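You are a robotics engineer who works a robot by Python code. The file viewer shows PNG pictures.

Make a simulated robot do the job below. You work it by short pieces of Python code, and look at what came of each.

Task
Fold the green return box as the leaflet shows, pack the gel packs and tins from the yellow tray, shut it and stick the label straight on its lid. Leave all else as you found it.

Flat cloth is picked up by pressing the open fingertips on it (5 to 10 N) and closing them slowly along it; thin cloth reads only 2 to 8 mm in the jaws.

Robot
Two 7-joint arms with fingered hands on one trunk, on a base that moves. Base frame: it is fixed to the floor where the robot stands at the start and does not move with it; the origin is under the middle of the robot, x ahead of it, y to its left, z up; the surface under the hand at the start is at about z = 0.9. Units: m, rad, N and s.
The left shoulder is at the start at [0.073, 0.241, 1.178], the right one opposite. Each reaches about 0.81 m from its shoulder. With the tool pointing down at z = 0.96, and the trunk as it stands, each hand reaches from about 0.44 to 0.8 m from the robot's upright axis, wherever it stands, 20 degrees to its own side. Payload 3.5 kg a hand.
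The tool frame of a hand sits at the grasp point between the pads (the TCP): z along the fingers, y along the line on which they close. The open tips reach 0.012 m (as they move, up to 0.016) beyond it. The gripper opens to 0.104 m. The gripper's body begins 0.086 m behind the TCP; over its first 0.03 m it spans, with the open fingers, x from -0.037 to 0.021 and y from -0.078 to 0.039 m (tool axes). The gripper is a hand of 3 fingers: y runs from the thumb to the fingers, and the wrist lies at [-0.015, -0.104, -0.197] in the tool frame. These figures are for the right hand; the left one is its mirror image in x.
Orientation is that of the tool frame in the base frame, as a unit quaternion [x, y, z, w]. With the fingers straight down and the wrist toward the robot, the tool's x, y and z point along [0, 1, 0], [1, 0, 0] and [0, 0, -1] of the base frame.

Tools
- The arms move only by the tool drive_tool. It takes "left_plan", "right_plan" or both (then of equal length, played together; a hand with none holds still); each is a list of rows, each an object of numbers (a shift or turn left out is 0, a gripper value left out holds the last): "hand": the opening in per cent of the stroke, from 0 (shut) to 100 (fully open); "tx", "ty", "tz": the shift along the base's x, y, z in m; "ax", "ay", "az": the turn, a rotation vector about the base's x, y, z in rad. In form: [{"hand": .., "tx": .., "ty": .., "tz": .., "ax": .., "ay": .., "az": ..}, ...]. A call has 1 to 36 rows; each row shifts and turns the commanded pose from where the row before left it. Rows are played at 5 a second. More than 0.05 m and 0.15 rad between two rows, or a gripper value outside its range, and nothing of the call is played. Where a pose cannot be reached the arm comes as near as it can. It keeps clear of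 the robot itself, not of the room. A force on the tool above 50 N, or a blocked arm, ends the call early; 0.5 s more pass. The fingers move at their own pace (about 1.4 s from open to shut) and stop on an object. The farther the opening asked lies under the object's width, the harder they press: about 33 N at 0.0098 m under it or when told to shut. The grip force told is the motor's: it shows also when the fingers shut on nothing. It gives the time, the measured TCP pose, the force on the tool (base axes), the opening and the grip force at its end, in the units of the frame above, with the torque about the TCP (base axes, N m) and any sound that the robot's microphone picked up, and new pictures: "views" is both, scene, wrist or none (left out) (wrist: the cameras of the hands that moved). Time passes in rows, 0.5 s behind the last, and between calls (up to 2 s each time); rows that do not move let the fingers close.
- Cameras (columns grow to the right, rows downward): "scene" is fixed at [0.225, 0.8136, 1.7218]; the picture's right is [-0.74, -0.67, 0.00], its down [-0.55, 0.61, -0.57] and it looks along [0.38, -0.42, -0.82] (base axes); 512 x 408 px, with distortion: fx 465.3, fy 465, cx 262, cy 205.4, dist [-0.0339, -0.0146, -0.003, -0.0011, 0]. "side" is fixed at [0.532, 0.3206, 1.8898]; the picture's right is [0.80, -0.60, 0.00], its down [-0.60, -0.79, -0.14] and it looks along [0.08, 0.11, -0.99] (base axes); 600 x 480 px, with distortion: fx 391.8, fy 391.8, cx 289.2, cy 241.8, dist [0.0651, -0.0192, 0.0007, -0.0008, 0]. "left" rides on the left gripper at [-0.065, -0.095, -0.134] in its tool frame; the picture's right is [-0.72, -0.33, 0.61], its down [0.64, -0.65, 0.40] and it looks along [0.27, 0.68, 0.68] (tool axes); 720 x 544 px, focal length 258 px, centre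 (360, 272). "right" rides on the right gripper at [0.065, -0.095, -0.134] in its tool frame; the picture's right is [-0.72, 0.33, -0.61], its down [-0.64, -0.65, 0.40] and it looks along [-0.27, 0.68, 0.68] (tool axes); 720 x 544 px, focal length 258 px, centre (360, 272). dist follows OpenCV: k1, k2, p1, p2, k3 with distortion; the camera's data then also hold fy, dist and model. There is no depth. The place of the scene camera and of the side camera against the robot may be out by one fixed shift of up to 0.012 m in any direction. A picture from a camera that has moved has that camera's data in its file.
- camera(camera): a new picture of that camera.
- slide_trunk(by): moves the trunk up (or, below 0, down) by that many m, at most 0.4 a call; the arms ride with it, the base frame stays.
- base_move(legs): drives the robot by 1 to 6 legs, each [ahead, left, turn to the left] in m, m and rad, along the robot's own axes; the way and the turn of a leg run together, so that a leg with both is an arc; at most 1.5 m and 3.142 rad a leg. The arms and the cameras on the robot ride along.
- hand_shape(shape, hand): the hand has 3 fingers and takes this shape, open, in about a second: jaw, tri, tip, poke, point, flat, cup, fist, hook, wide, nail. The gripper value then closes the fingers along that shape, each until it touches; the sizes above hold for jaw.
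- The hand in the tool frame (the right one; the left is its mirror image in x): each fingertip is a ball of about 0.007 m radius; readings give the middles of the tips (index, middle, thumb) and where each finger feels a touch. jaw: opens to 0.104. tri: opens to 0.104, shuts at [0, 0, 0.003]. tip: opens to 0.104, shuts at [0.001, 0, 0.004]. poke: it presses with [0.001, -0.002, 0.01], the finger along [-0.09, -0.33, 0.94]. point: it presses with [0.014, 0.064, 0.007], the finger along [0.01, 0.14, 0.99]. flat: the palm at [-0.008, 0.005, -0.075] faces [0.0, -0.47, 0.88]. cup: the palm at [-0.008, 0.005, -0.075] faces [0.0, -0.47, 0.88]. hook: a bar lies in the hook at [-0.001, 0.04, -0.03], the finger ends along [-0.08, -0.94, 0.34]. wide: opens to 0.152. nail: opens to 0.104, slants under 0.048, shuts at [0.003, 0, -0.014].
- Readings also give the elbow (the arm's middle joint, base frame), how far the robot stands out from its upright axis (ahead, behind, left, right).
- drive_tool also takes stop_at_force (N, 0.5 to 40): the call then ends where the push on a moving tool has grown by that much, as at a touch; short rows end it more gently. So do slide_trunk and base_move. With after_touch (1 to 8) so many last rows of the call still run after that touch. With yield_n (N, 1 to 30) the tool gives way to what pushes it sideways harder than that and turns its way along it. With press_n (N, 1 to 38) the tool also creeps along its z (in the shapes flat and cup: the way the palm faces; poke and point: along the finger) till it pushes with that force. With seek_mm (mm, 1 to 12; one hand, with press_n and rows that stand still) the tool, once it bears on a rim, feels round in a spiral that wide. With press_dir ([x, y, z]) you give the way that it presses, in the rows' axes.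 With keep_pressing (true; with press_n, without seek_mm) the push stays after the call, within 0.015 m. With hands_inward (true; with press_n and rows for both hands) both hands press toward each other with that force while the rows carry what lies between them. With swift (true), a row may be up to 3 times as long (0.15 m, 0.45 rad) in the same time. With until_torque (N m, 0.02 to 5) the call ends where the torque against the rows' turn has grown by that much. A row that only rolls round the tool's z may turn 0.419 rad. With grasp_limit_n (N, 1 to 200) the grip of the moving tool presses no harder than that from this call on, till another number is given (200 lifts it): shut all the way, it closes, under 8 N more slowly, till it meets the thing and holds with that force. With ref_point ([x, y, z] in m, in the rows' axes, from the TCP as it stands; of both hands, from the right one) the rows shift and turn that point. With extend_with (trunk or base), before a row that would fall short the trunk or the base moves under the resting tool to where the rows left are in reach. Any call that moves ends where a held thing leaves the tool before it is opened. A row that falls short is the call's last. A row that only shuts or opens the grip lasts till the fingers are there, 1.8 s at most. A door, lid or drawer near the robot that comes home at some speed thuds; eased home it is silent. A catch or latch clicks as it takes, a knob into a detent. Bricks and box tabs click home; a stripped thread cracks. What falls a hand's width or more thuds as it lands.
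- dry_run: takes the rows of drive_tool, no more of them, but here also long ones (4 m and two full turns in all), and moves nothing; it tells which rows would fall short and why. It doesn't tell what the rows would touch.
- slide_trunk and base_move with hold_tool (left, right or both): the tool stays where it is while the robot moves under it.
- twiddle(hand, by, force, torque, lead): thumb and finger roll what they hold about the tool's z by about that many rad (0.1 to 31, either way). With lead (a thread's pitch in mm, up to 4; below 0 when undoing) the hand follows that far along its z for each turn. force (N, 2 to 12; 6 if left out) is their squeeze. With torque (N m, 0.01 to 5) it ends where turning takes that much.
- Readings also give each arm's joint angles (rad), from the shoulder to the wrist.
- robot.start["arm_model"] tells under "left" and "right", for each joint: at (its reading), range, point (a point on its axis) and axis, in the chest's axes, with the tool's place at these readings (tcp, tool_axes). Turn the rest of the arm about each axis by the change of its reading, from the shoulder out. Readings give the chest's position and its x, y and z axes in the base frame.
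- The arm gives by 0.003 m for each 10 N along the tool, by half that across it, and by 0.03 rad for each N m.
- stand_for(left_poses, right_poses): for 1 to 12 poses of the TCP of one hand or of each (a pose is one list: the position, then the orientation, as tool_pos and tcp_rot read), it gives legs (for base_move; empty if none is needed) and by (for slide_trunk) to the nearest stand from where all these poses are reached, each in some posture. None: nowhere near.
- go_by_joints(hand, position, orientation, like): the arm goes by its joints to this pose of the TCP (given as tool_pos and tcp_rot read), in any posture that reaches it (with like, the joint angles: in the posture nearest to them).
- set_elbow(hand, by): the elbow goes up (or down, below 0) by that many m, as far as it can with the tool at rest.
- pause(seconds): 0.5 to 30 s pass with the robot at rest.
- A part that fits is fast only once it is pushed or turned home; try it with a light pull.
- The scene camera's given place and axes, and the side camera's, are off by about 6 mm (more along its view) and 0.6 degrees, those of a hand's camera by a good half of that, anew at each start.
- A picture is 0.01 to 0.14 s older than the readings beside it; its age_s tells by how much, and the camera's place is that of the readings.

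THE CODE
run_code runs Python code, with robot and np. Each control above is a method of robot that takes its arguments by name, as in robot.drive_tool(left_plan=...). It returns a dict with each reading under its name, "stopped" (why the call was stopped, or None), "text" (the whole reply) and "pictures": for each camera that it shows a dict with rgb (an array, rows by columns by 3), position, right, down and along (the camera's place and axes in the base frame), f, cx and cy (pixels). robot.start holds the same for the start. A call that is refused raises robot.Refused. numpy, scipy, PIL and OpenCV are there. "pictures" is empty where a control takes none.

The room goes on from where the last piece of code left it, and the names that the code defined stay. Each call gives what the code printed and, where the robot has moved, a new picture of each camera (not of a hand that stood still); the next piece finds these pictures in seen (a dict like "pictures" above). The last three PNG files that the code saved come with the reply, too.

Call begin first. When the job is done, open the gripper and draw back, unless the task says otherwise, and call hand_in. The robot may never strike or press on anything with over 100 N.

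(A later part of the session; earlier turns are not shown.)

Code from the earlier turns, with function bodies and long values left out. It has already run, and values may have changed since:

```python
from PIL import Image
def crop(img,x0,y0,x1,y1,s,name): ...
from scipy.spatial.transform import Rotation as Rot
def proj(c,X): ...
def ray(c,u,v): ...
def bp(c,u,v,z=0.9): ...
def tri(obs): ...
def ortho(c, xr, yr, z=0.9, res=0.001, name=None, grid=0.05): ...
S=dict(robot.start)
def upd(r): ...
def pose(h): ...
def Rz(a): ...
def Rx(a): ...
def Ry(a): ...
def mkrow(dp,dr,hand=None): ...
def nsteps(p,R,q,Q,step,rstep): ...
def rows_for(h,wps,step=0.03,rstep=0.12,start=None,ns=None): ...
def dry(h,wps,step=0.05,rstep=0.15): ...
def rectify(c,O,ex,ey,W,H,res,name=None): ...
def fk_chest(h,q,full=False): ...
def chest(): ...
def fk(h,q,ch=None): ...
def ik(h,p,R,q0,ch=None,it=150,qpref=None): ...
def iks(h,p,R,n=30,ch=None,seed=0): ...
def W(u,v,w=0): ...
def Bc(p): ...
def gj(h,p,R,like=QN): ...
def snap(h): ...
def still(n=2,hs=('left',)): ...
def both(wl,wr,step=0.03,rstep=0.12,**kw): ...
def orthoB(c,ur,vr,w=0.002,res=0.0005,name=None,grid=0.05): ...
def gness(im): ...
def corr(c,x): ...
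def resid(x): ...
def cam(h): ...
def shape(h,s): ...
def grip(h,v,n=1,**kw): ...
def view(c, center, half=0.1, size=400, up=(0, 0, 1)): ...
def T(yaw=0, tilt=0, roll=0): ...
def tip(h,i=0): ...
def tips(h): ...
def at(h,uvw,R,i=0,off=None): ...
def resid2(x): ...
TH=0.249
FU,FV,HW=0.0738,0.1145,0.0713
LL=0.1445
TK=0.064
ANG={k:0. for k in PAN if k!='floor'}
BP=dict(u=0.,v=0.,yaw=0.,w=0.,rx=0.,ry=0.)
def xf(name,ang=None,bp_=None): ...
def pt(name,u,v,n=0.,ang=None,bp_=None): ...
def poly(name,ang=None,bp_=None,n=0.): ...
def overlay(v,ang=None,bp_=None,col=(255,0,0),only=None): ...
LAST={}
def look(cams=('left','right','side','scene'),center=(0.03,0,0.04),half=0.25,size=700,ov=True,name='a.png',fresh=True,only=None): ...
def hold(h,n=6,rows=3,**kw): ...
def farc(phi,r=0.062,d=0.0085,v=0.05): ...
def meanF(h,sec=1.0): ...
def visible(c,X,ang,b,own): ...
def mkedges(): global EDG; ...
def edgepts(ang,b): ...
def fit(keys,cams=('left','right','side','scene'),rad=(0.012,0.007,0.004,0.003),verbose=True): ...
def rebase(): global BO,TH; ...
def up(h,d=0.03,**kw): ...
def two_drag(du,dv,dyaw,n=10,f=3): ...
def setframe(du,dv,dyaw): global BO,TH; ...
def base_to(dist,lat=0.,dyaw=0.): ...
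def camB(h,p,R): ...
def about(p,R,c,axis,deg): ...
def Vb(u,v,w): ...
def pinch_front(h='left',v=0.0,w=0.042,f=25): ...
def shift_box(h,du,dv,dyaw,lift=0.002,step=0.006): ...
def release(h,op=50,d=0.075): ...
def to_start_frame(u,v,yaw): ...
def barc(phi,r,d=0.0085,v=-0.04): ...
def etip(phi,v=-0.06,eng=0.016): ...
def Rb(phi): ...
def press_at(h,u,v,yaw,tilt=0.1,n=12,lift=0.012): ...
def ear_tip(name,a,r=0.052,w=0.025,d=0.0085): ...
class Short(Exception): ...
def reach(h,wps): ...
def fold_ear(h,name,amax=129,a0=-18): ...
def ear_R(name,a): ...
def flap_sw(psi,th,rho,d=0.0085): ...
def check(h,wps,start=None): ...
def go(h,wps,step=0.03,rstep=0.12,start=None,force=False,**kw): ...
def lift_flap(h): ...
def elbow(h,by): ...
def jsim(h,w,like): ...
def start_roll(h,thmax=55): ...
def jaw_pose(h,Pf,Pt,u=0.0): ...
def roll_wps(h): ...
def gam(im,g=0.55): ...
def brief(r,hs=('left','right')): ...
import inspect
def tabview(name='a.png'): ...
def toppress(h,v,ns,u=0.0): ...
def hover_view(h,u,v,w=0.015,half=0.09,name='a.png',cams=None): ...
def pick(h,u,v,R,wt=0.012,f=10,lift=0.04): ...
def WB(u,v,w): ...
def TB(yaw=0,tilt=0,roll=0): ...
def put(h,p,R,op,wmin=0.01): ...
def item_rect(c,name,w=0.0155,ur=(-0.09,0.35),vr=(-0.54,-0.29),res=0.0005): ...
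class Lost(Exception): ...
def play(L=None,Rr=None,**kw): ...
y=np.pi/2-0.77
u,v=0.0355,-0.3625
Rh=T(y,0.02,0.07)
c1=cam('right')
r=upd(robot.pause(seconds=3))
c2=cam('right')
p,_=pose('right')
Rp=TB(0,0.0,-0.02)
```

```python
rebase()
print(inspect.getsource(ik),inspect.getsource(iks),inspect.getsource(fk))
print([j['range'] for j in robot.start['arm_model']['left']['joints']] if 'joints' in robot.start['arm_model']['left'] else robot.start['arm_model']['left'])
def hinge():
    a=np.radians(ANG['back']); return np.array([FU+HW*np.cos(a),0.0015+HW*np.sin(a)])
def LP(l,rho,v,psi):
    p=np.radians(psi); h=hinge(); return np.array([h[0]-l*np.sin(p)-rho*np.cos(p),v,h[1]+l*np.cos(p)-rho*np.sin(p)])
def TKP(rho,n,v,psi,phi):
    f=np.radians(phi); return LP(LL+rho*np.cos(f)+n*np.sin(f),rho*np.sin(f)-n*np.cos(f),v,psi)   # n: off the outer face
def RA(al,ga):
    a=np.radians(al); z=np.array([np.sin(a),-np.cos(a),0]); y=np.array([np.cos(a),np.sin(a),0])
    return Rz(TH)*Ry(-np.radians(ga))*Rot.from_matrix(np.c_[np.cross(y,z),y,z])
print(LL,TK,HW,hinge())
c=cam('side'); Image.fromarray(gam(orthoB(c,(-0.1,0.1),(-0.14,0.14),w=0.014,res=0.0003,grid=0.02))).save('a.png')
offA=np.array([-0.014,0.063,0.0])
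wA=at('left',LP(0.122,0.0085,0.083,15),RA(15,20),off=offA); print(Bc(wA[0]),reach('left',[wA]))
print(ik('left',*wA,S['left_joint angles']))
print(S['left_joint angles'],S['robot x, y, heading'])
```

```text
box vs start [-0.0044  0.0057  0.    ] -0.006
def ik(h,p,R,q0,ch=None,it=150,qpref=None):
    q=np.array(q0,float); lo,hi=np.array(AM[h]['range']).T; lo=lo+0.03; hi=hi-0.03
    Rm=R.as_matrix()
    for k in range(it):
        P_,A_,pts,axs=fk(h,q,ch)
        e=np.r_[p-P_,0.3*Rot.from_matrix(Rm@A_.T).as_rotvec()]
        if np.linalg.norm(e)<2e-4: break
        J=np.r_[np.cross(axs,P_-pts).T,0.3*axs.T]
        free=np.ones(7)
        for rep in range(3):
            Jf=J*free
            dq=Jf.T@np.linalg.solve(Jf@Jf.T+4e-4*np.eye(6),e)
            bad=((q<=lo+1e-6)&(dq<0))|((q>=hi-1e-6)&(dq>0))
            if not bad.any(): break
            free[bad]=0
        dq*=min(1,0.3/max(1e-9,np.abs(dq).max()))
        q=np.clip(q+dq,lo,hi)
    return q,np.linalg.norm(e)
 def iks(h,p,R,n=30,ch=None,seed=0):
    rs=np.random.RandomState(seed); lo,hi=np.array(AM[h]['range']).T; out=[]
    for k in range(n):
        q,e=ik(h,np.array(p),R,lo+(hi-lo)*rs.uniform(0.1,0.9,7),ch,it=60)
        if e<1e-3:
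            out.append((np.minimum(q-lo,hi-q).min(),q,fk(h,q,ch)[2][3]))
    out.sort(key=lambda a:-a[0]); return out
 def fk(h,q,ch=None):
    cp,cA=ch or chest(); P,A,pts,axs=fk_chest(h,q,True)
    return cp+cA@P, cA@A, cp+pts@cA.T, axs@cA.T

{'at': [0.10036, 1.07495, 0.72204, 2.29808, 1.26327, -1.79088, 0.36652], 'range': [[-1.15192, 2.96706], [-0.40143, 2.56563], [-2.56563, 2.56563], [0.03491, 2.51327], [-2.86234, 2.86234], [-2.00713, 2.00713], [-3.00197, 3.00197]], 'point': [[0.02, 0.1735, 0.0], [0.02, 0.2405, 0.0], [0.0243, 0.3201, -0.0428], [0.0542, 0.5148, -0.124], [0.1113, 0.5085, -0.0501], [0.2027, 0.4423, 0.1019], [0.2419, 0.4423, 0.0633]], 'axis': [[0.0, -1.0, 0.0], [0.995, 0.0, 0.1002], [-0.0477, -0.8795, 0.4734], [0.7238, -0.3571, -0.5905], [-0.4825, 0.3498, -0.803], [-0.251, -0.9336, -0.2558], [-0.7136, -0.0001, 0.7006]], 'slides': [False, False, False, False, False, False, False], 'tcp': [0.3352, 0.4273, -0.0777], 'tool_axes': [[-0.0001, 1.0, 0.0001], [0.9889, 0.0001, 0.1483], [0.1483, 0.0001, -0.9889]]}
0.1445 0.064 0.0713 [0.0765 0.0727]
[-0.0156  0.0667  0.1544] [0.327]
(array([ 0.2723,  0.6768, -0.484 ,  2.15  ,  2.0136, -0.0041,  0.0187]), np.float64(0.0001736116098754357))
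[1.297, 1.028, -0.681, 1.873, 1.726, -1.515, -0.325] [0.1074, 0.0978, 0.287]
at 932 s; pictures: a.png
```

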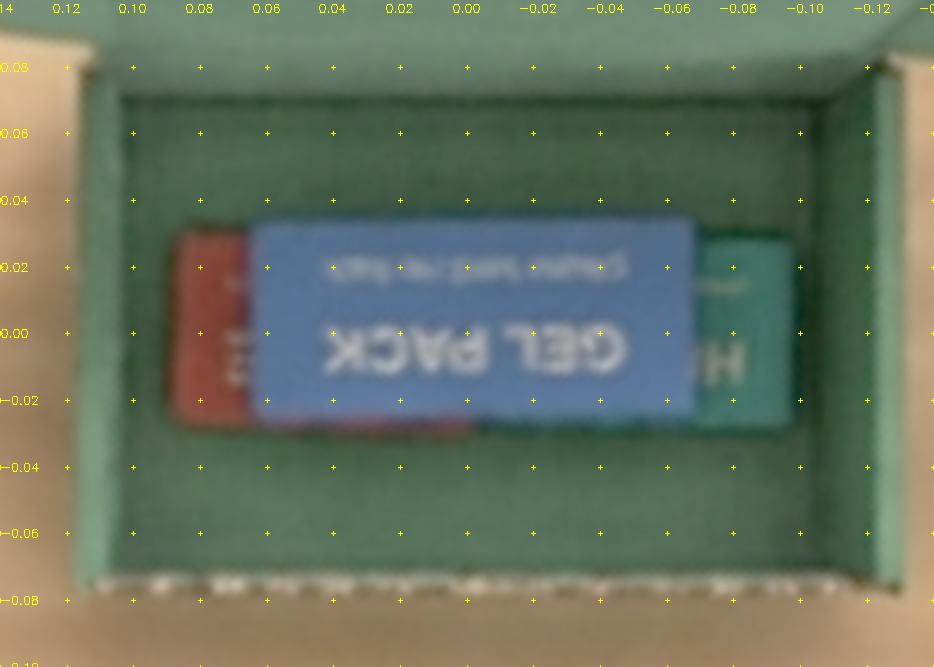

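```python
for m,q,e in iks('left',*wA,n=40)[:14]: print(round(m,2),q.round(2),Bc(e).round(2),'wrist',Bc(fk('left',q)[2][5]).round(2))
offB=np.array([-0.0025,0.059,0.0035])
for psi,phi in ((-4,0),(15,0),(15,45),(15,90),(15,107)):
    w=at('right',TKP(0.052,0.0085,0.06,psi,phi),T(0.2,0),off=offB); q,e=ik('right',*w,S['right_joint angles']); print(psi,phi,TKP(0.052,0.0085,0.06,psi,phi).round(3),reach('right',[w]),q.round(2),round(e,4))
```

```text
0.36 [ 0.25  0.65 -0.45  2.15  1.67 -0.04  0.34] [-0.38  0.38  0.03] wrist [-0.15  0.23  0.09]
0.36 [ 0.85  1.01 -1.24  2.15  1.69  0.53  0.6 ] [-0.31  0.46  0.14] wrist [-0.15  0.23  0.09]
0.36 [ 0.28  0.68 -0.49  2.15 -2.   -0.01 -2.25] [-0.38  0.39  0.04] wrist [-0.15  0.23  0.09]
0.36 [ 0.65  0.96 -1.01  2.15  1.66  0.41  0.56] [-0.33  0.45  0.11] wrist [-0.15  0.23  0.09]
0.36 [ 0.47  0.87 -0.78  2.15  1.62  0.26  0.53] [-0.35  0.43  0.08] wrist [-0.15  0.23  0.09]
0.36 [ 0.85  1.01 -1.25  2.15  1.69  0.54  0.59] [-0.31  0.46  0.14] wrist [-0.15  0.23  0.09]
0.36 [ 0.55  0.92 -0.88  2.15 -1.5  -0.33 -2.6 ] [-0.34  0.44  0.09] wrist [-0.15  0.23  0.09]
0.36 [ 0.27  0.68 -0.49  2.15  0.03  0.    2.01] [-0.38  0.39  0.04] wrist [-0.15  0.23  0.09]
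0.36 [ 0.16  0.44 -0.27  2.15  1.51 -0.27  0.39] [-0.4   0.33 -0.  ] wrist [-0.15  0.23  0.09]
0.36 [ 0.52  0.9  -0.83  2.15  1.63  0.3   0.54] [-0.34  0.44  0.09] wrist [-0.15  0.23  0.09]
0.36 [ 0.27  0.68 -0.49  2.15 -0.07  0.    2.11] [-0.38  0.39  0.04] wrist [-0.15  0.23  0.09]
0.36 [ 0.28  0.68 -0.49  2.15  1.18  0.    0.85] [-0.38  0.39  0.04] wrist [-0.15  0.23  0.09]
0.26 [ 0.17  0.45 -0.28  2.15 -1.62  0.26 -2.75] [-0.4   0.34 -0.  ] wrist [-0.15  0.23  0.09]
0.23 [ 0.27  0.68 -0.49  2.15 -2.64 -0.   -1.61] [-0.38  0.39  0.04] wrist [-0.15  0.23  0.09]
-4 0 [0.099 0.06  0.268] [0.486] [ 2.08  0.05 -1.37  1.37  1.28 -1.6   1.15] 0.0
15 0 [0.034 0.06  0.265] [0.441] [ 2.11  0.08 -1.34  1.62  1.33 -1.69  1.36] 0.0
15 45 [-0.002  0.06   0.246] [0.412] [ 2.09  0.09 -1.34  1.77  1.33 -1.73  1.5 ] 0.0
15 90 [-0.013  0.06   0.207] [0.39] [ 2.    0.08 -1.36  1.88  1.26 -1.74  1.59] 0.0001
15 107 [-0.009  0.06   0.192] [0.388] [ 1.96  0.09 -1.38  1.89  1.21 -1.74  1.59] 0.0001
at 932 s; pictures: none, as the robot has not moved
```

```python
shape('left','point'); print(S['left_fingertips'])
QA=[0.85,1.01,-1.24,2.15,1.69,0.53,0.6]
wA=at('left',LP(0.122,0.0085,0.083,15),RA(15,20),i=0)
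pre=(wA[0]+Vb(-0.03,0.07,0.04),wA[1])
jsim('left',pre,QA)
```

```text
[[-0.014, 0.0666, -0.0026], [0.0112, -0.0068, -0.0556], [-0.019, 0.0331, -0.0276]]
target [ 0.83  1.32 -1.19  2.3   1.55  0.55  0.88] 0.0001
  tip [-0.01  0.18  0.17] wrist [-0.07  0.34  0.37] elbow [-0.27  0.47  0.22]
  tip [0.02 0.14 0.17] wrist [-0.07  0.33  0.32] elbow [-0.28  0.47  0.21]
  tip [0.04 0.12 0.17] wrist [-0.08  0.32  0.28] elbow [-0.3   0.48  0.21]
  tip [0.05 0.1  0.18] wrist [-0.1   0.31  0.23] elbow [-0.32  0.48  0.2 ]
  tip [0.04 0.1  0.19] wrist [-0.12  0.31  0.19] elbow [-0.33  0.49  0.2 ]
  tip [0.03 0.12 0.21] wrist [-0.15  0.3   0.16] elbow [-0.35  0.49  0.2 ]
  tip [0.01 0.15 0.23] wrist [-0.19  0.3   0.13] elbow [-0.36  0.5   0.2 ]
at 934 s; pictures: scene, side
```

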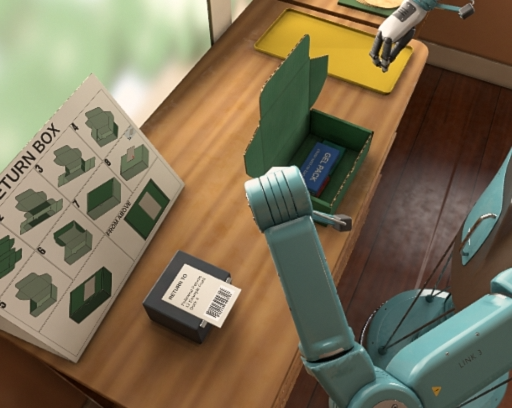

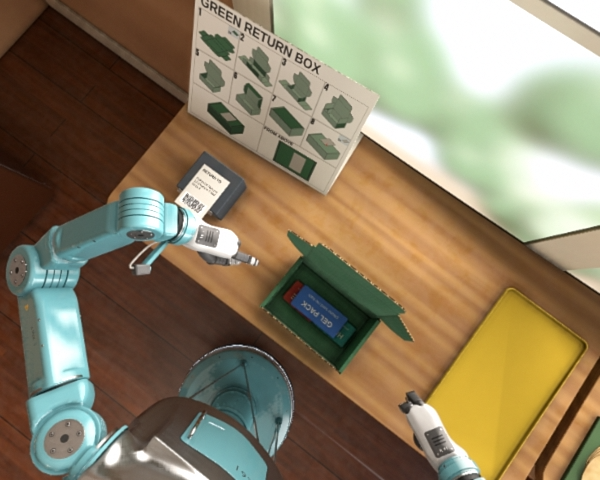

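```python
p,R=pose('left'); go('left',[(p+Vb(-0.03,0.01,0.02),None)],quiet=True)
wA=at('left',LP(0.122,0.0085,0.087,15),RA(15,27),i=0)
pre=(wA[0]+Vb(-0.02,0.07,0.04),wA[1])
gj('left',*pre,like=QA)
go('left',[wA]); 
RB=T(0.05,0)
b0=TKP(0.05,0.016,0.068,-4.7,1)
go('right',[(W(-0.03,-0.15,0.30),T(0.4,0),100),at('right',b0+[0,0,0.045],RB,off=offB)],quiet=True); still(3,('right',))
go('right',[at('right',b0,RB,off=offB)],step=0.015,stop_at_force=2)
print(tips('right'),tips('left'))
look(half=0.16,center=(0.04,0.06,0.2))
```

```text
Traceback (most recent call last):
  File "code106", line 4, in <module>
    gj('left',*pre,like=QA)
    ~~^^^^^^^^^^^^^^^^^^^^^
  File "code9", line 10, in gj
    r=upd(robot.go_by_joints(hand=h,position=[float(x) for x in p],orientation=[float(x) for x in R.as_quat()],like=[float(x) for x in like])); brief(r,[h]); return r
          ~~~~~~~~~~~~~~~~~~^^^^^^^^^^^^^^^^^^^^^^^^^^^^^^^^^^^^^^^^^^^^^^^^^^^^^^^^^^^^^^^^^^^^^^^^^^^^^^^^^^^^^^^^^^^^^^^^^^^^^^^^^^^^^^^^^
Refused: it found no way there; nothing moved
at 935 s; pictures: scene, left, side
```

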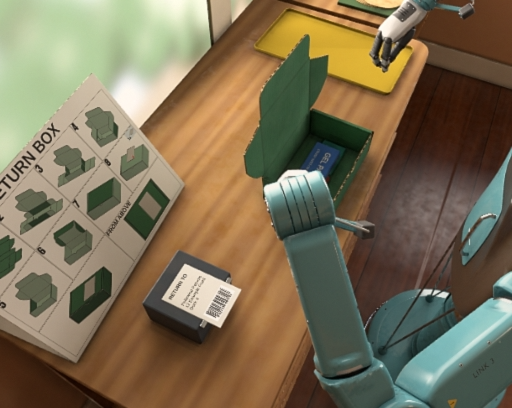

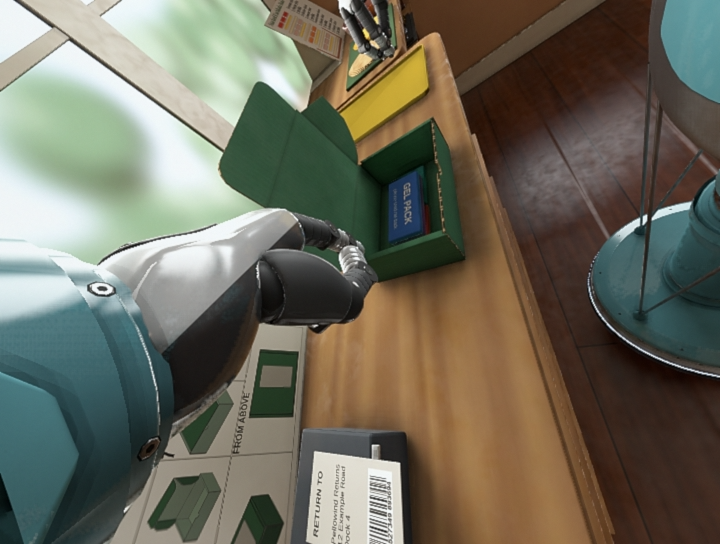

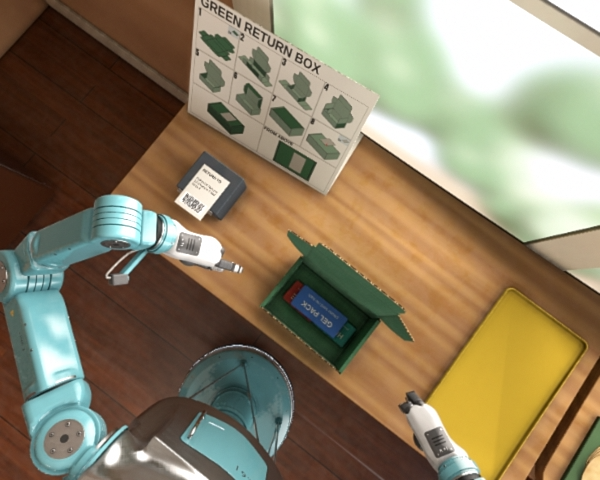

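```python
print(reach('left',[pre,wA]))
for m,q,e in iks('left',*pre,n=20)[:4]: print(round(m,2),q.round(2),Bc(e).round(2),'wrist',Bc(fk('left',q)[2][5]).round(2))
dry('left',[pre,wA])
pre2=(wA[0]+Vb(0,0.07,0.0),wA[1]); dry('left',[pre2,wA])
```

```text
[0.325 0.351]
0.36 [ 0.31  1.07 -0.55  2.16 -2.17 -0.37 -1.87] [-0.38  0.47  0.12] wrist [-0.16  0.3   0.11]
0.35 [ 0.37  1.11 -0.62  2.16  1.06  0.41  1.2 ] [-0.38  0.47  0.13] wrist [-0.16  0.3   0.11]
0.25 [ 0.19  0.94 -0.35  2.16 -2.61 -0.26 -1.49] [-0.4   0.45  0.09] wrist [-0.16  0.3   0.11]
0.2 [ 0.11  0.73 -0.16  2.16  2.66 -0.25 -0.56] [-0.41  0.41  0.05] wrist [-0.16  0.3   0.11]
every row is in reach
left fingertips at the last pose, as now bent (base frame): [[0.583, 0.338, 1.089], [0.513, 0.359, 1.03], [0.543, 0.346, 1.075]]
every row is in reach
left fingertips at the last pose, as now bent (base frame): [[0.583, 0.338, 1.089], [0.513, 0.359, 1.03], [0.543, 0.346, 1.075]]
at 935 s; pictures: scene, side
```

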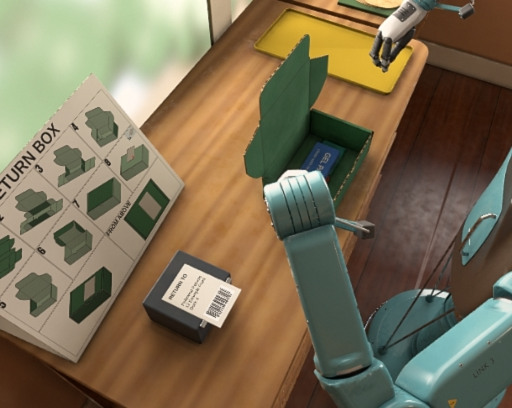

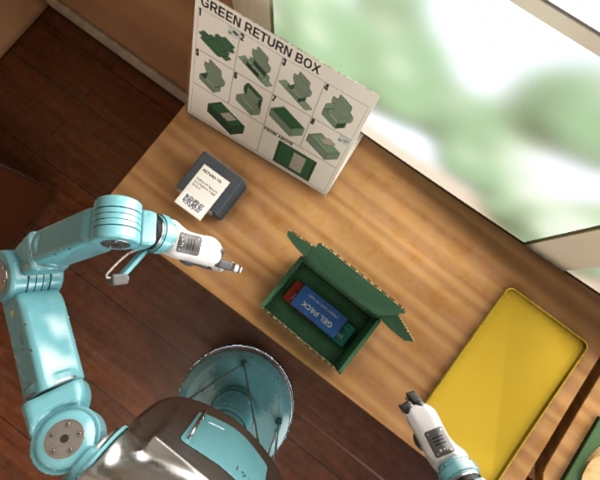

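```python
go('left',[pre]); print(Bc(S['left_elbow']))
go('left',[wA],step=0.02); 
RB=T(0.05,0)
b0=TKP(0.05,0.016,0.068,-4.7,1)
go('right',[(W(-0.03,-0.15,0.30),T(0.4,0),100),at('right',b0+[0,0,0.045],RB,off=offB)],quiet=True); still(3,('right',))
go('right',[at('right',b0,RB,off=offB)],step=0.015,stop_at_force=2)
print(tips('right'),tips('left'))
look(half=0.16,center=(0.04,0.06,0.2))
```

```text
t 938.2 stop:  
  left tcp [-0.0326  0.1402  0.188 ] tip [0.0153 0.1565 0.2281] F [ 0.4 -0.1  0. ] w 0.0002 g 0.0 q [ 0.1  0.7 -0.1  2.2  2.4 -0.3 -0.4]  
[-0.418   0.3962  0.0342]
t 939.8 stop:  
  left tcp [-0.0121  0.0683  0.1498] tip [0.0357 0.0852 0.1898] F [ 0.1  0.1 -0.1] w 0.0002 g 0.0 q [ 0.2  0.5 -0.3  2.1  2.3 -0.2 -0.5]  
t 946.0 stop:  
  right tcp [0.0499 0.0639 0.2695] tip [0.1085 0.0721 0.2671] F [ 0.8 -0.1 -0.4] w 0.1039 g 0.2 q [ 2.2 -0.  -1.5  1.2  1.4 -1.6  1.3]  
[[ 0.1085  0.0721  0.2671]
 [ 0.1097  0.0551  0.2656]
 [-0.01    0.0613  0.2675]] [[ 0.036   0.085   0.1897]
 [-0.027   0.1209  0.1313]
 [-0.0002  0.1026  0.1754]]
at 946 s; pictures: scene, right, left, side, a.png
```

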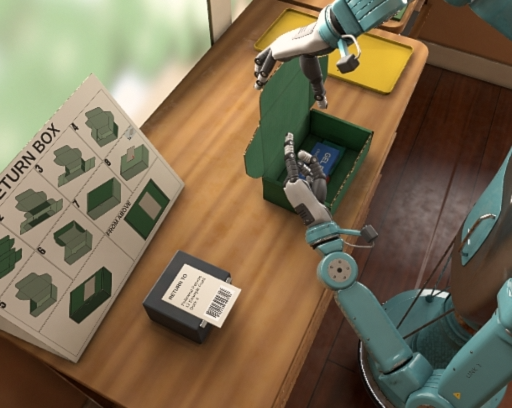

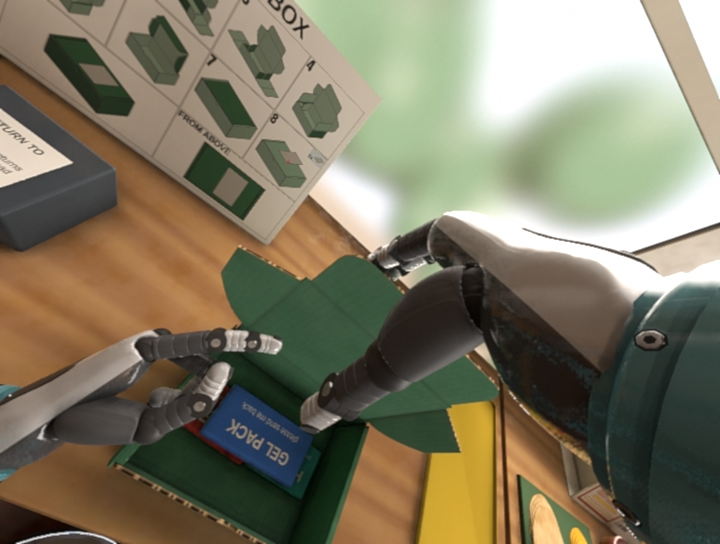

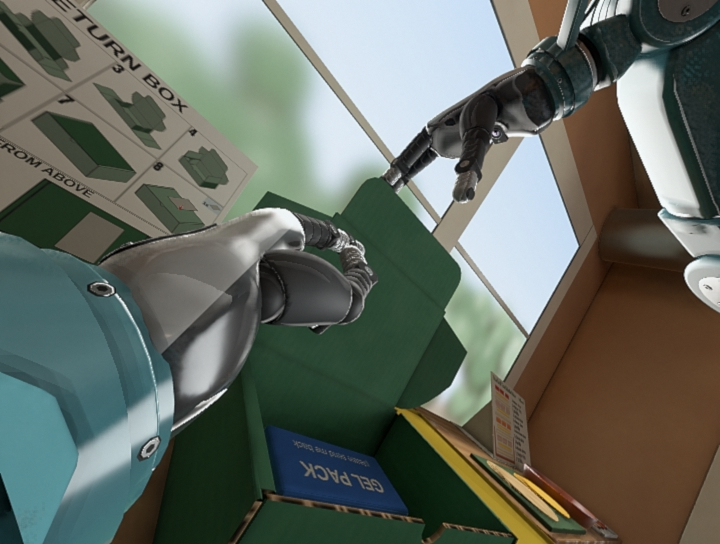

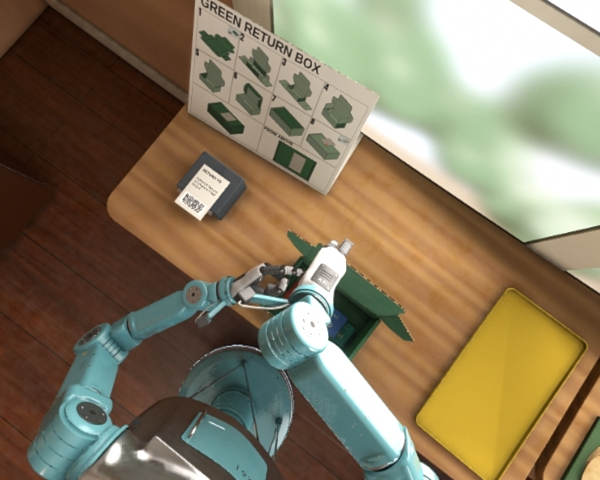

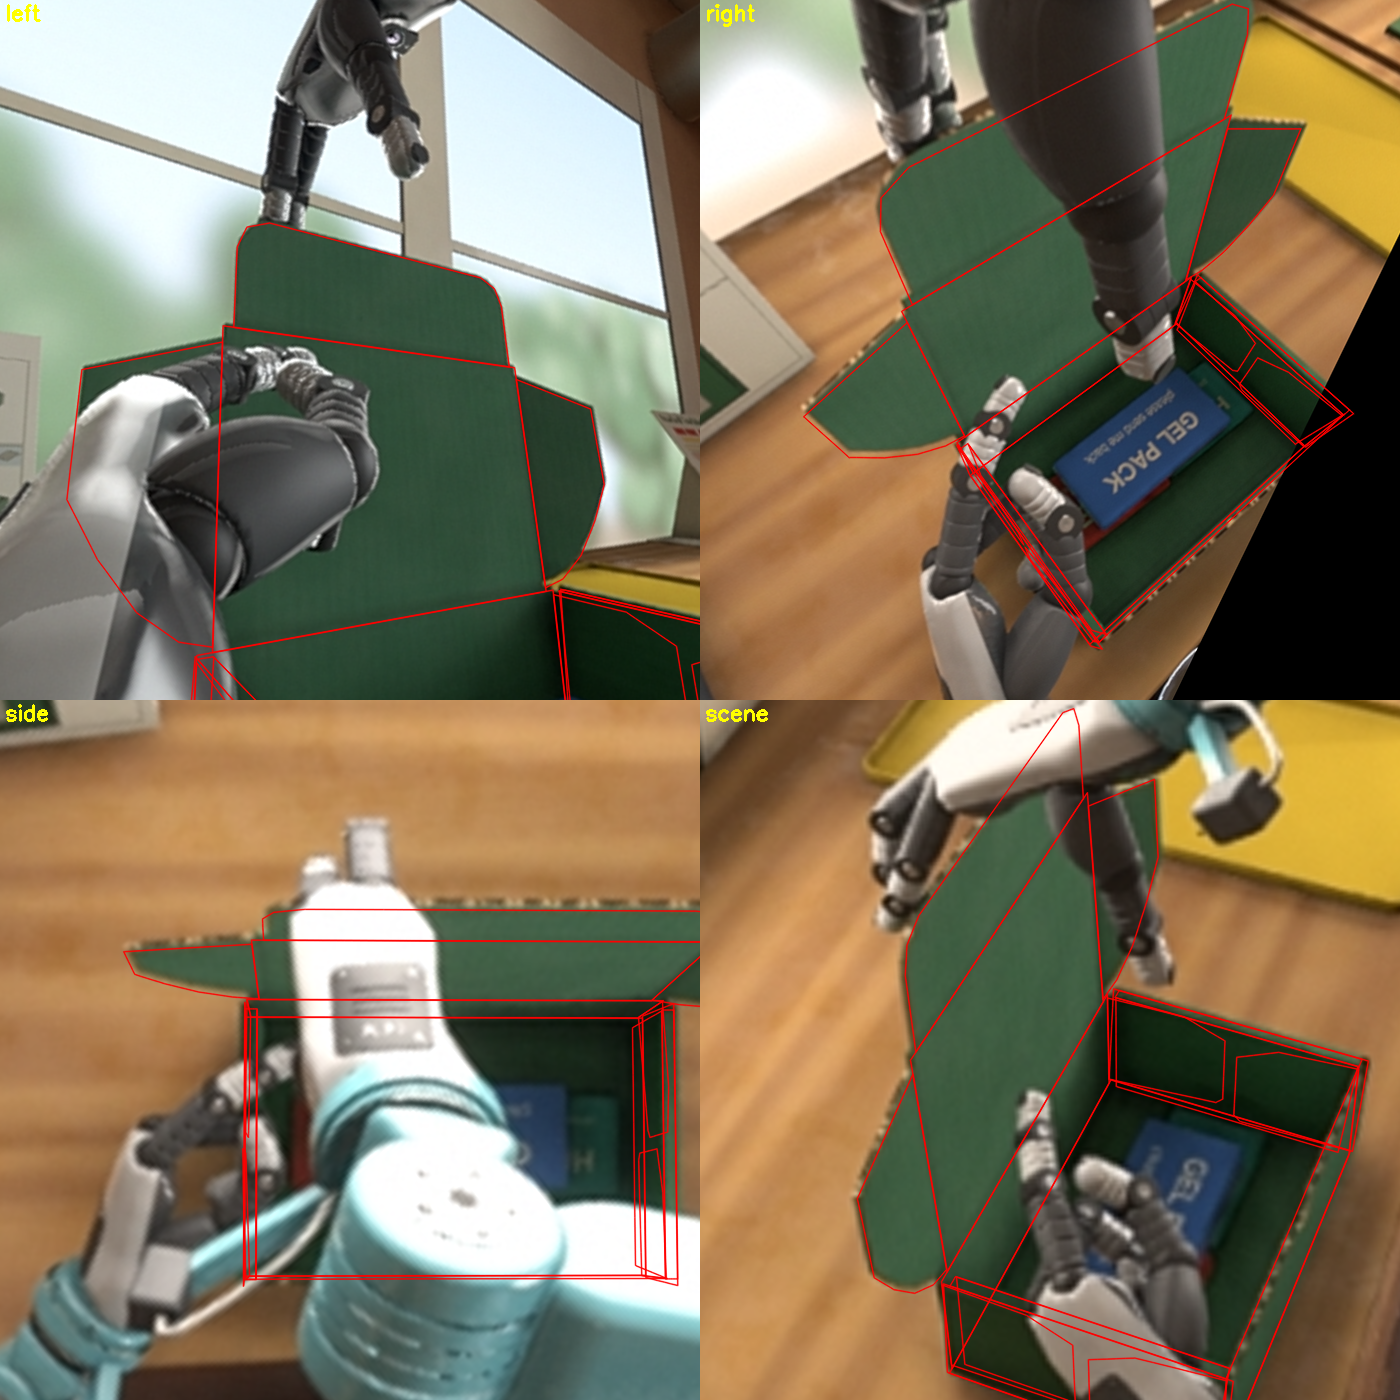

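```python
def refit(keys=('u','v','yaw','back','lid','tuck','wingR','wingL'),cams=('left','right','side','scene'),**kw):
    for h in cams: LAST[h]=cam(h)
    fit(list(keys),cams=cams,**kw); print('psi',round(ANG['back']+ANG['lid']-90,1))
def setpsi(psi): ANG['lid']=psi+90-ANG['back']
wp=[at('right',TKP(0.05,0.0085,0.068,ps,ph),RB,off=offB) for ps,ph in ((-4,1),(5,3),(15,6),(15,20),(15,35),(15,50))]
r=go('right',wp,step=0.008); r=still(1,('left','right')); brief(r)
setpsi(15); ANG['tuck']=50
refit(); look(half=0.16,center=(0.04,0.06,0.2),fresh=False)
```

```text
t 950.0 stop:  
  right tcp [-0.0615  0.0698  0.2471] tip [-0.0024  0.0787  0.2445] F [3.2 2.1 3. ] w 0.1034 g 0.1 q [ 2.2  0.  -1.5  1.7  1.5 -1.7  1.7] touch [[0.0072, 0.056, 0.0054], [-0.0098, 0.0548, 0.0085], -]
t 950.7 stop:  
  left tcp [-0.013   0.0695  0.1473] tip [0.0349 0.0872 0.1866] F [-4.2 -0.9 -3.6] w 0.0001 g 0.1 q [ 0.2  0.5 -0.3  2.1  2.3 -0.2 -0.5] touch [[-0.0123, 0.0713, 0.0039], -, -]
  right tcp [-0.0615  0.0696  0.2471] tip [-0.0016  0.0791  0.2461] F [2.7 0.8 4.8] w 0.1034 g 0.0 q [ 2.2  0.  -1.5  1.7  1.5 -1.7  1.7] touch [[0.0069, 0.057, 0.0058], [-0.0096, 0.0553, 0.008], -]
fit {'u': 0.0108, 'v': -0.0072, 'yaw': -0.026, 'back': 91.6, 'lid': 17.9, 'tuck': 38.8, 'wingR': 12.3, 'wingL': -15.9} n 497 med 0.67
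psi 19.5
at 951 s; pictures: scene, right, side, a.png
```

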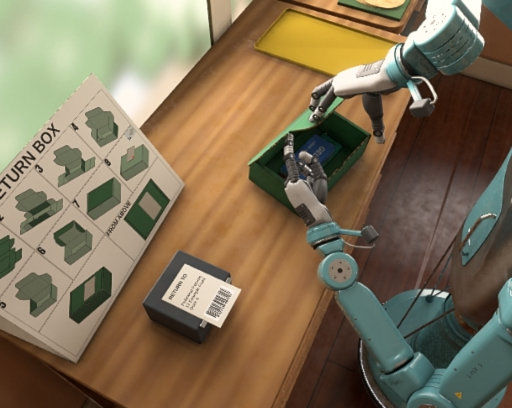

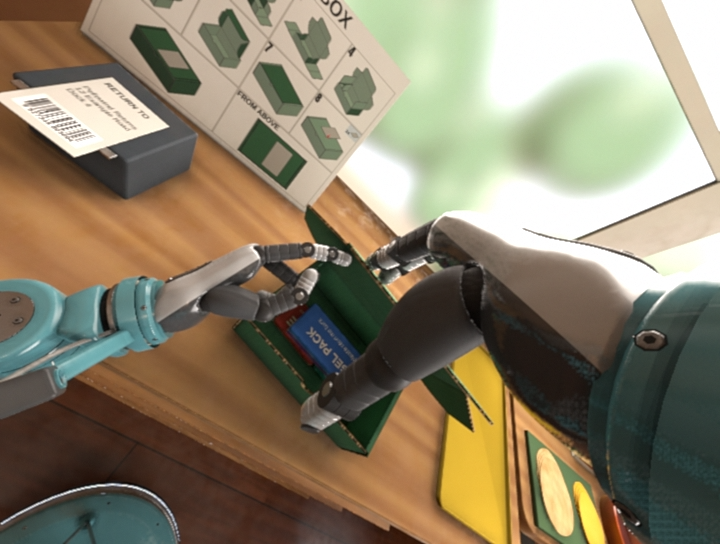

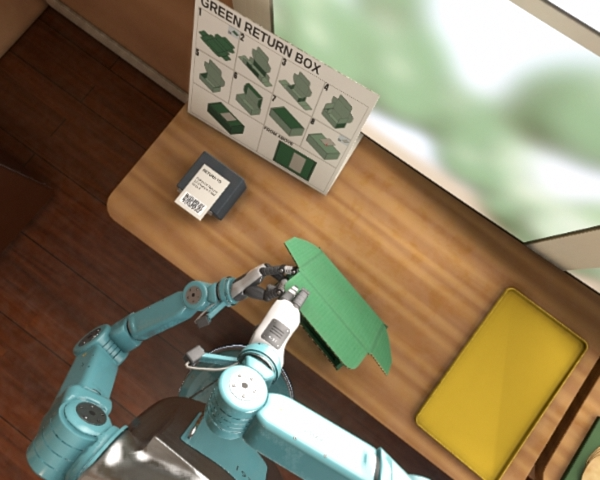

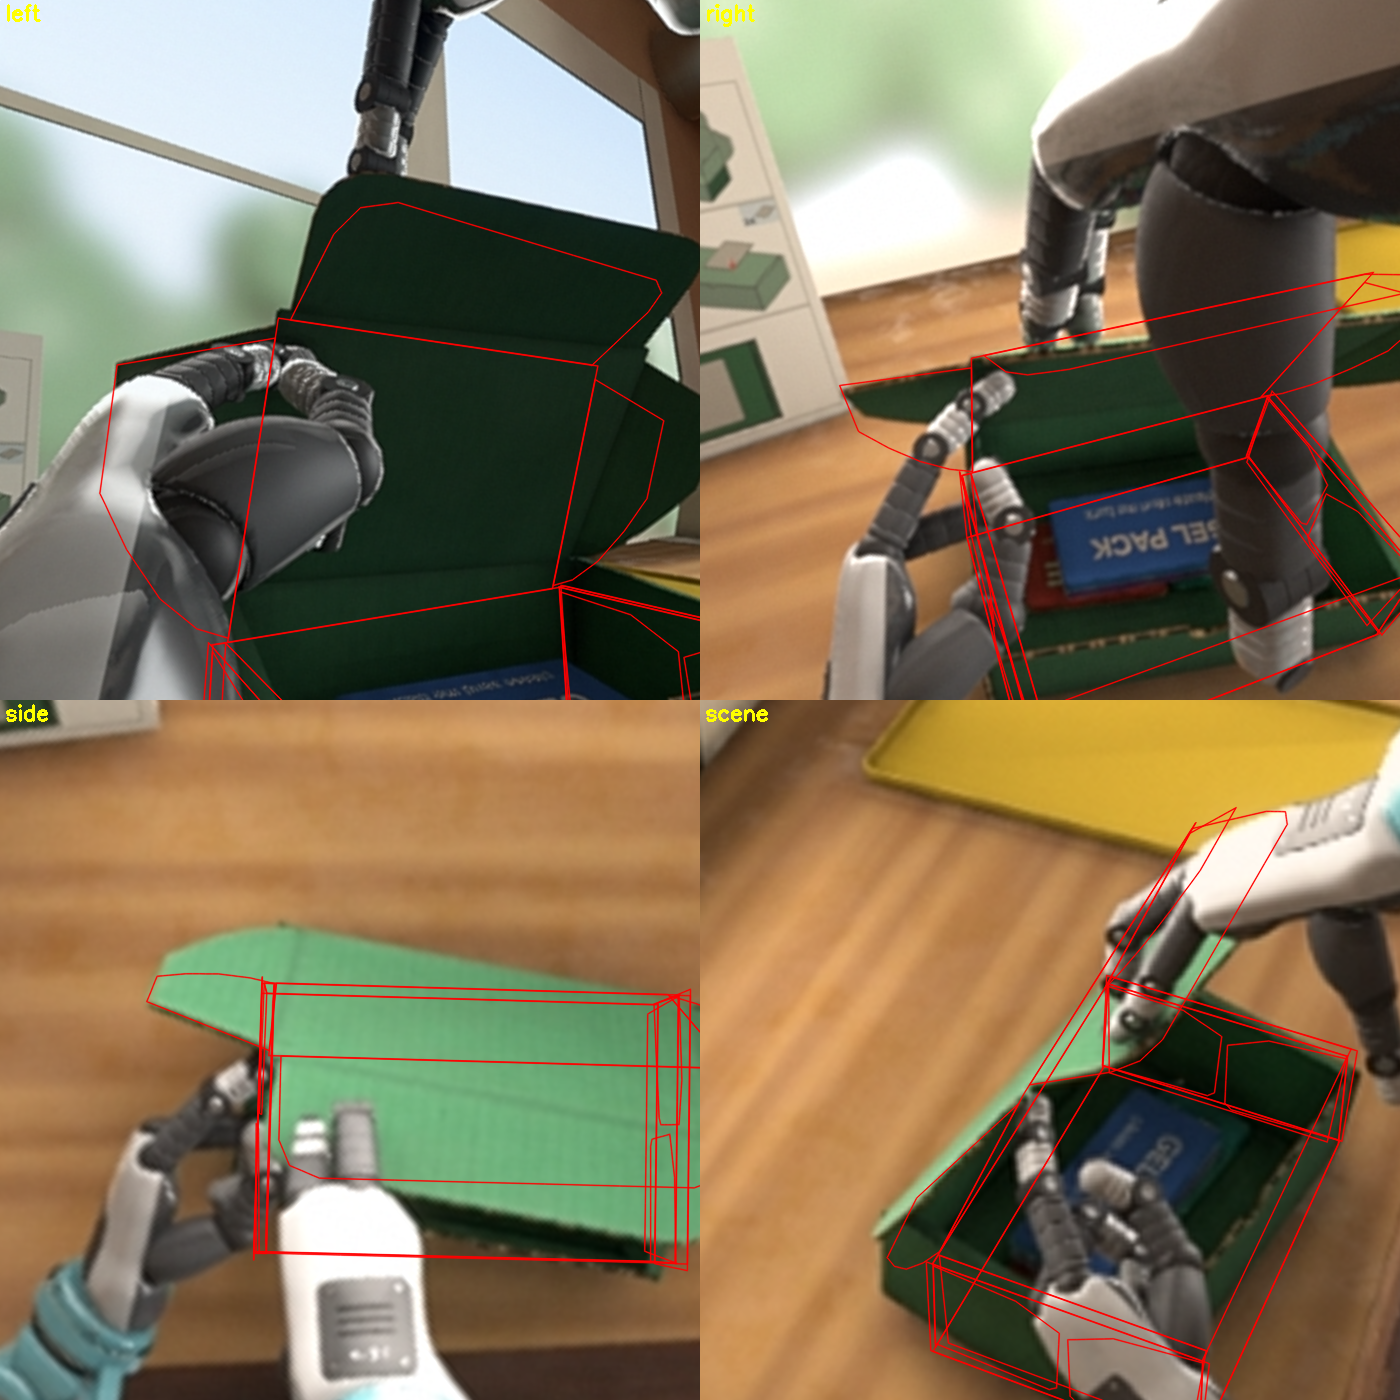

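```python
BP.update(u=0.012,v=0.005,yaw=-0.19); ANG.update(back=88,lid=28,tuck=32,wingR=13,wingL=-1)
fit(['u','v','yaw','lid','tuck'],rad=(0.025,0.018,0.012,0.007)); refit()
look(half=0.2,center=(0.03,0.0,0.14),fresh=False)
```

```text
fit {'u': 0.024, 'v': -0.0075, 'yaw': -0.1832, 'lid': 33.6, 'tuck': 16.5} n 855 med 1.07
fit {'u': 0.0244, 'v': -0.0073, 'yaw': -0.1844, 'back': 91.8, 'lid': 28.3, 'tuck': 18.6, 'wingR': 13.4, 'wingL': -1.2} n 744 med 0.57
psi 30.1
at 951 s; pictures: a.png
```

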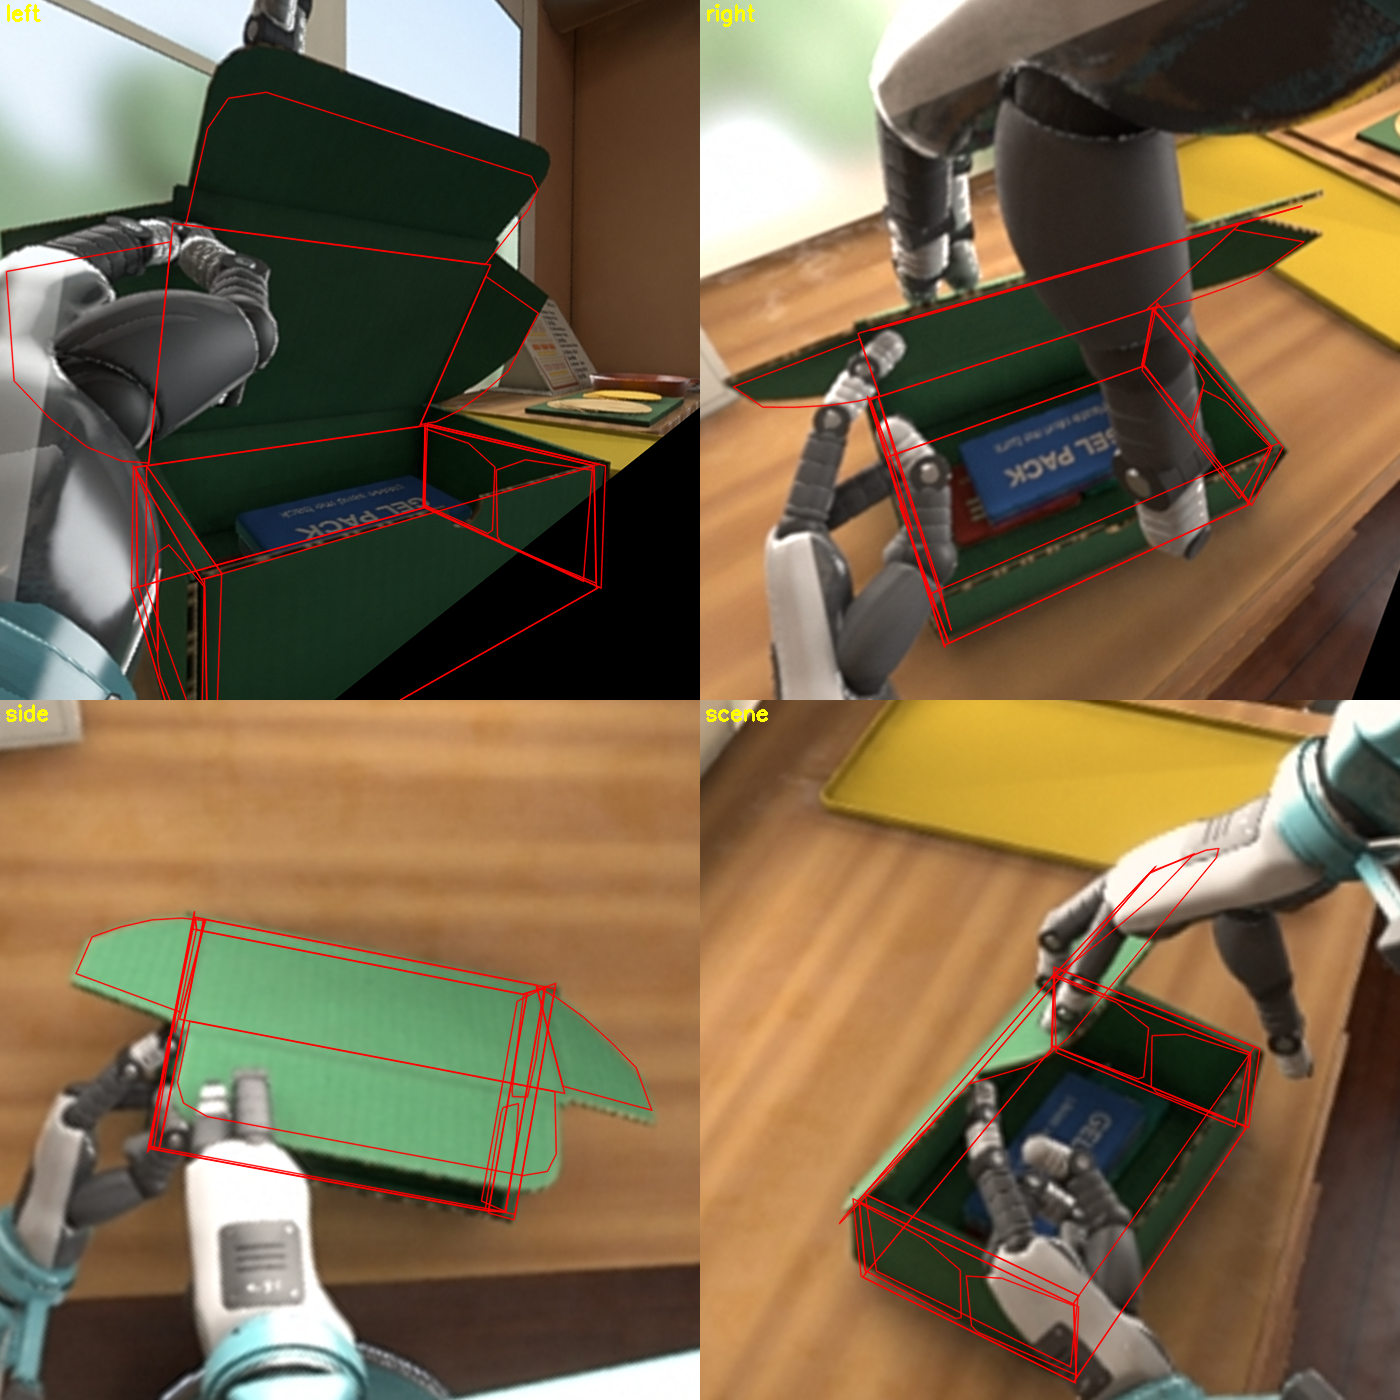

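```python
BP.update(w=0.006,ry=-0.08); ANG.update(back=88,lid=26,tuck=20)
fit(['u','v','w','yaw','rx','ry','lid','tuck'],rad=(0.015,0.01,0.007,0.004,0.003)); print(BP)
look(half=0.2,center=(0.03,0.0,0.14),fresh=False)
```

```text
fit {'u': 0.0271, 'v': -0.0061, 'w': 0.0098, 'yaw': -0.1871, 'rx': 0.0025, 'ry': -0.0998, 'lid': 31.2, 'tuck': 11.7} n 873 med 0.52
{'u': np.float64(0.027106541168475638), 'v': np.float64(-0.006139960513102826), 'yaw': np.float64(-0.18714291506812936), 'w': np.float64(0.00979365886844247), 'rx': np.float64(0.002547099225355797), 'ry': np.float64(-0.09981951026220381)}
at 951 s; pictures: a.png
```

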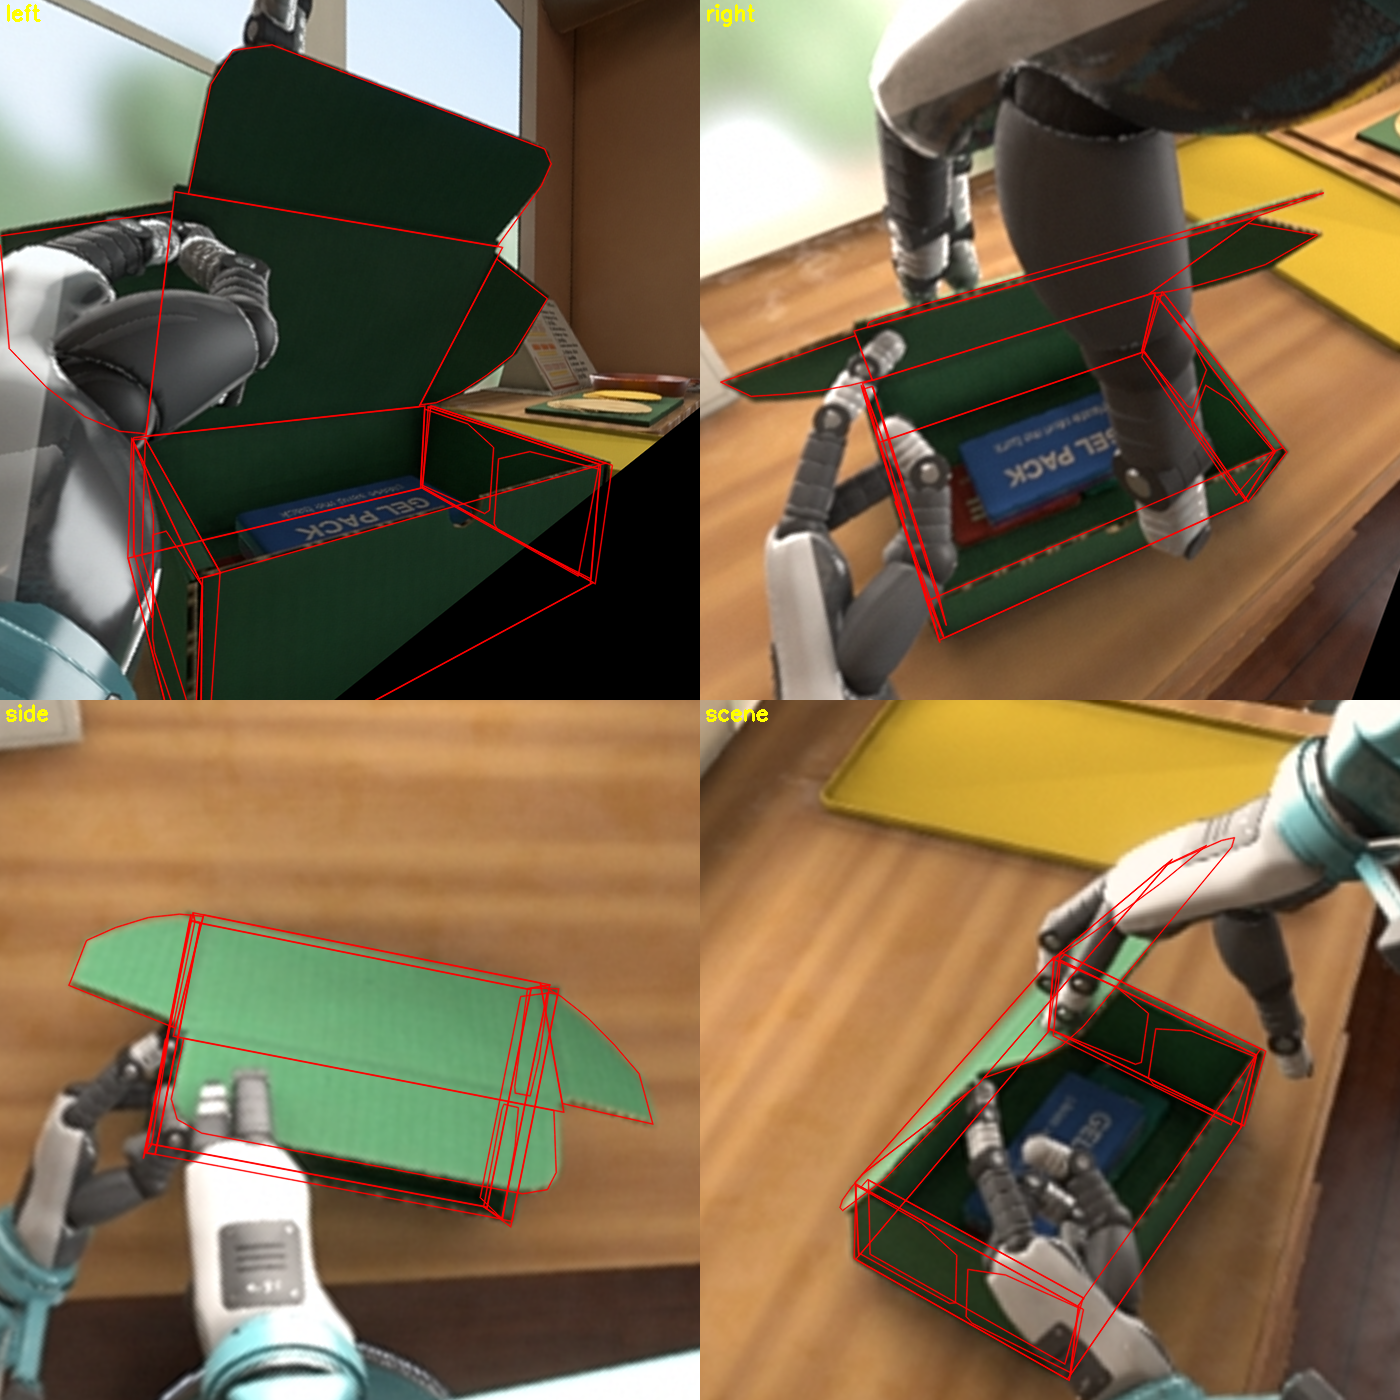

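```python
ANG0=dict(ANG); ANG.update(back=87.8)
wp=[at('right',TKP(0.05,0.0085,0.068,ps,ph),RB,off=offB) for ps,ph in ((15,35),(15,20),(15,6),(5,3),(-4,1))]
r=go('right',wp,step=0.008)
p,R=pose('right'); go('right',[(p+Vb(0.015,0,0.05),None)],step=0.02,quiet=True)
go('right',[(W(-0.06,-0.05,0.33),T(0.2))],quiet=True)
p,R=pose('left'); go('left',[(p+Vb(-0.01,0.08,0.02),None)],quiet=True)
still(2,('left','right'))
BP.update(w=0,rx=0,ry=0,u=0.025); ANG.update(lid=5,tuck=3)
refit(('u','v','yaw','lid','tuck'),rad=(0.03,0.02,0.012,0.007)); refit()
look(half=0.2,center=(0.03,0.0,0.14),fresh=False)
```

```text
t 954.3 stop:  
  right tcp [0.0377 0.0677 0.2683] tip [0.0952 0.0773 0.2651] F [0.6 1.  0.1] w 0.1009 g 0.1 q [ 2.2 -0.  -1.5  1.3  1.4 -1.6  1.3]  
fit {'u': 0.0179, 'v': -0.0001, 'yaw': -0.0955, 'lid': 14.9, 'tuck': 1.8} n 1146 med 0.9
psi 12.7
fit {'u': 0.0192, 'v': -0.0006, 'yaw': -0.0882, 'back': 91.2, 'lid': 9.5, 'tuck': 5.7, 'wingR': 16.2, 'wingL': 0.8} n 1093 med 0.41
psi 10.7
at 959 s; pictures: scene, right, left, side, a.png
```

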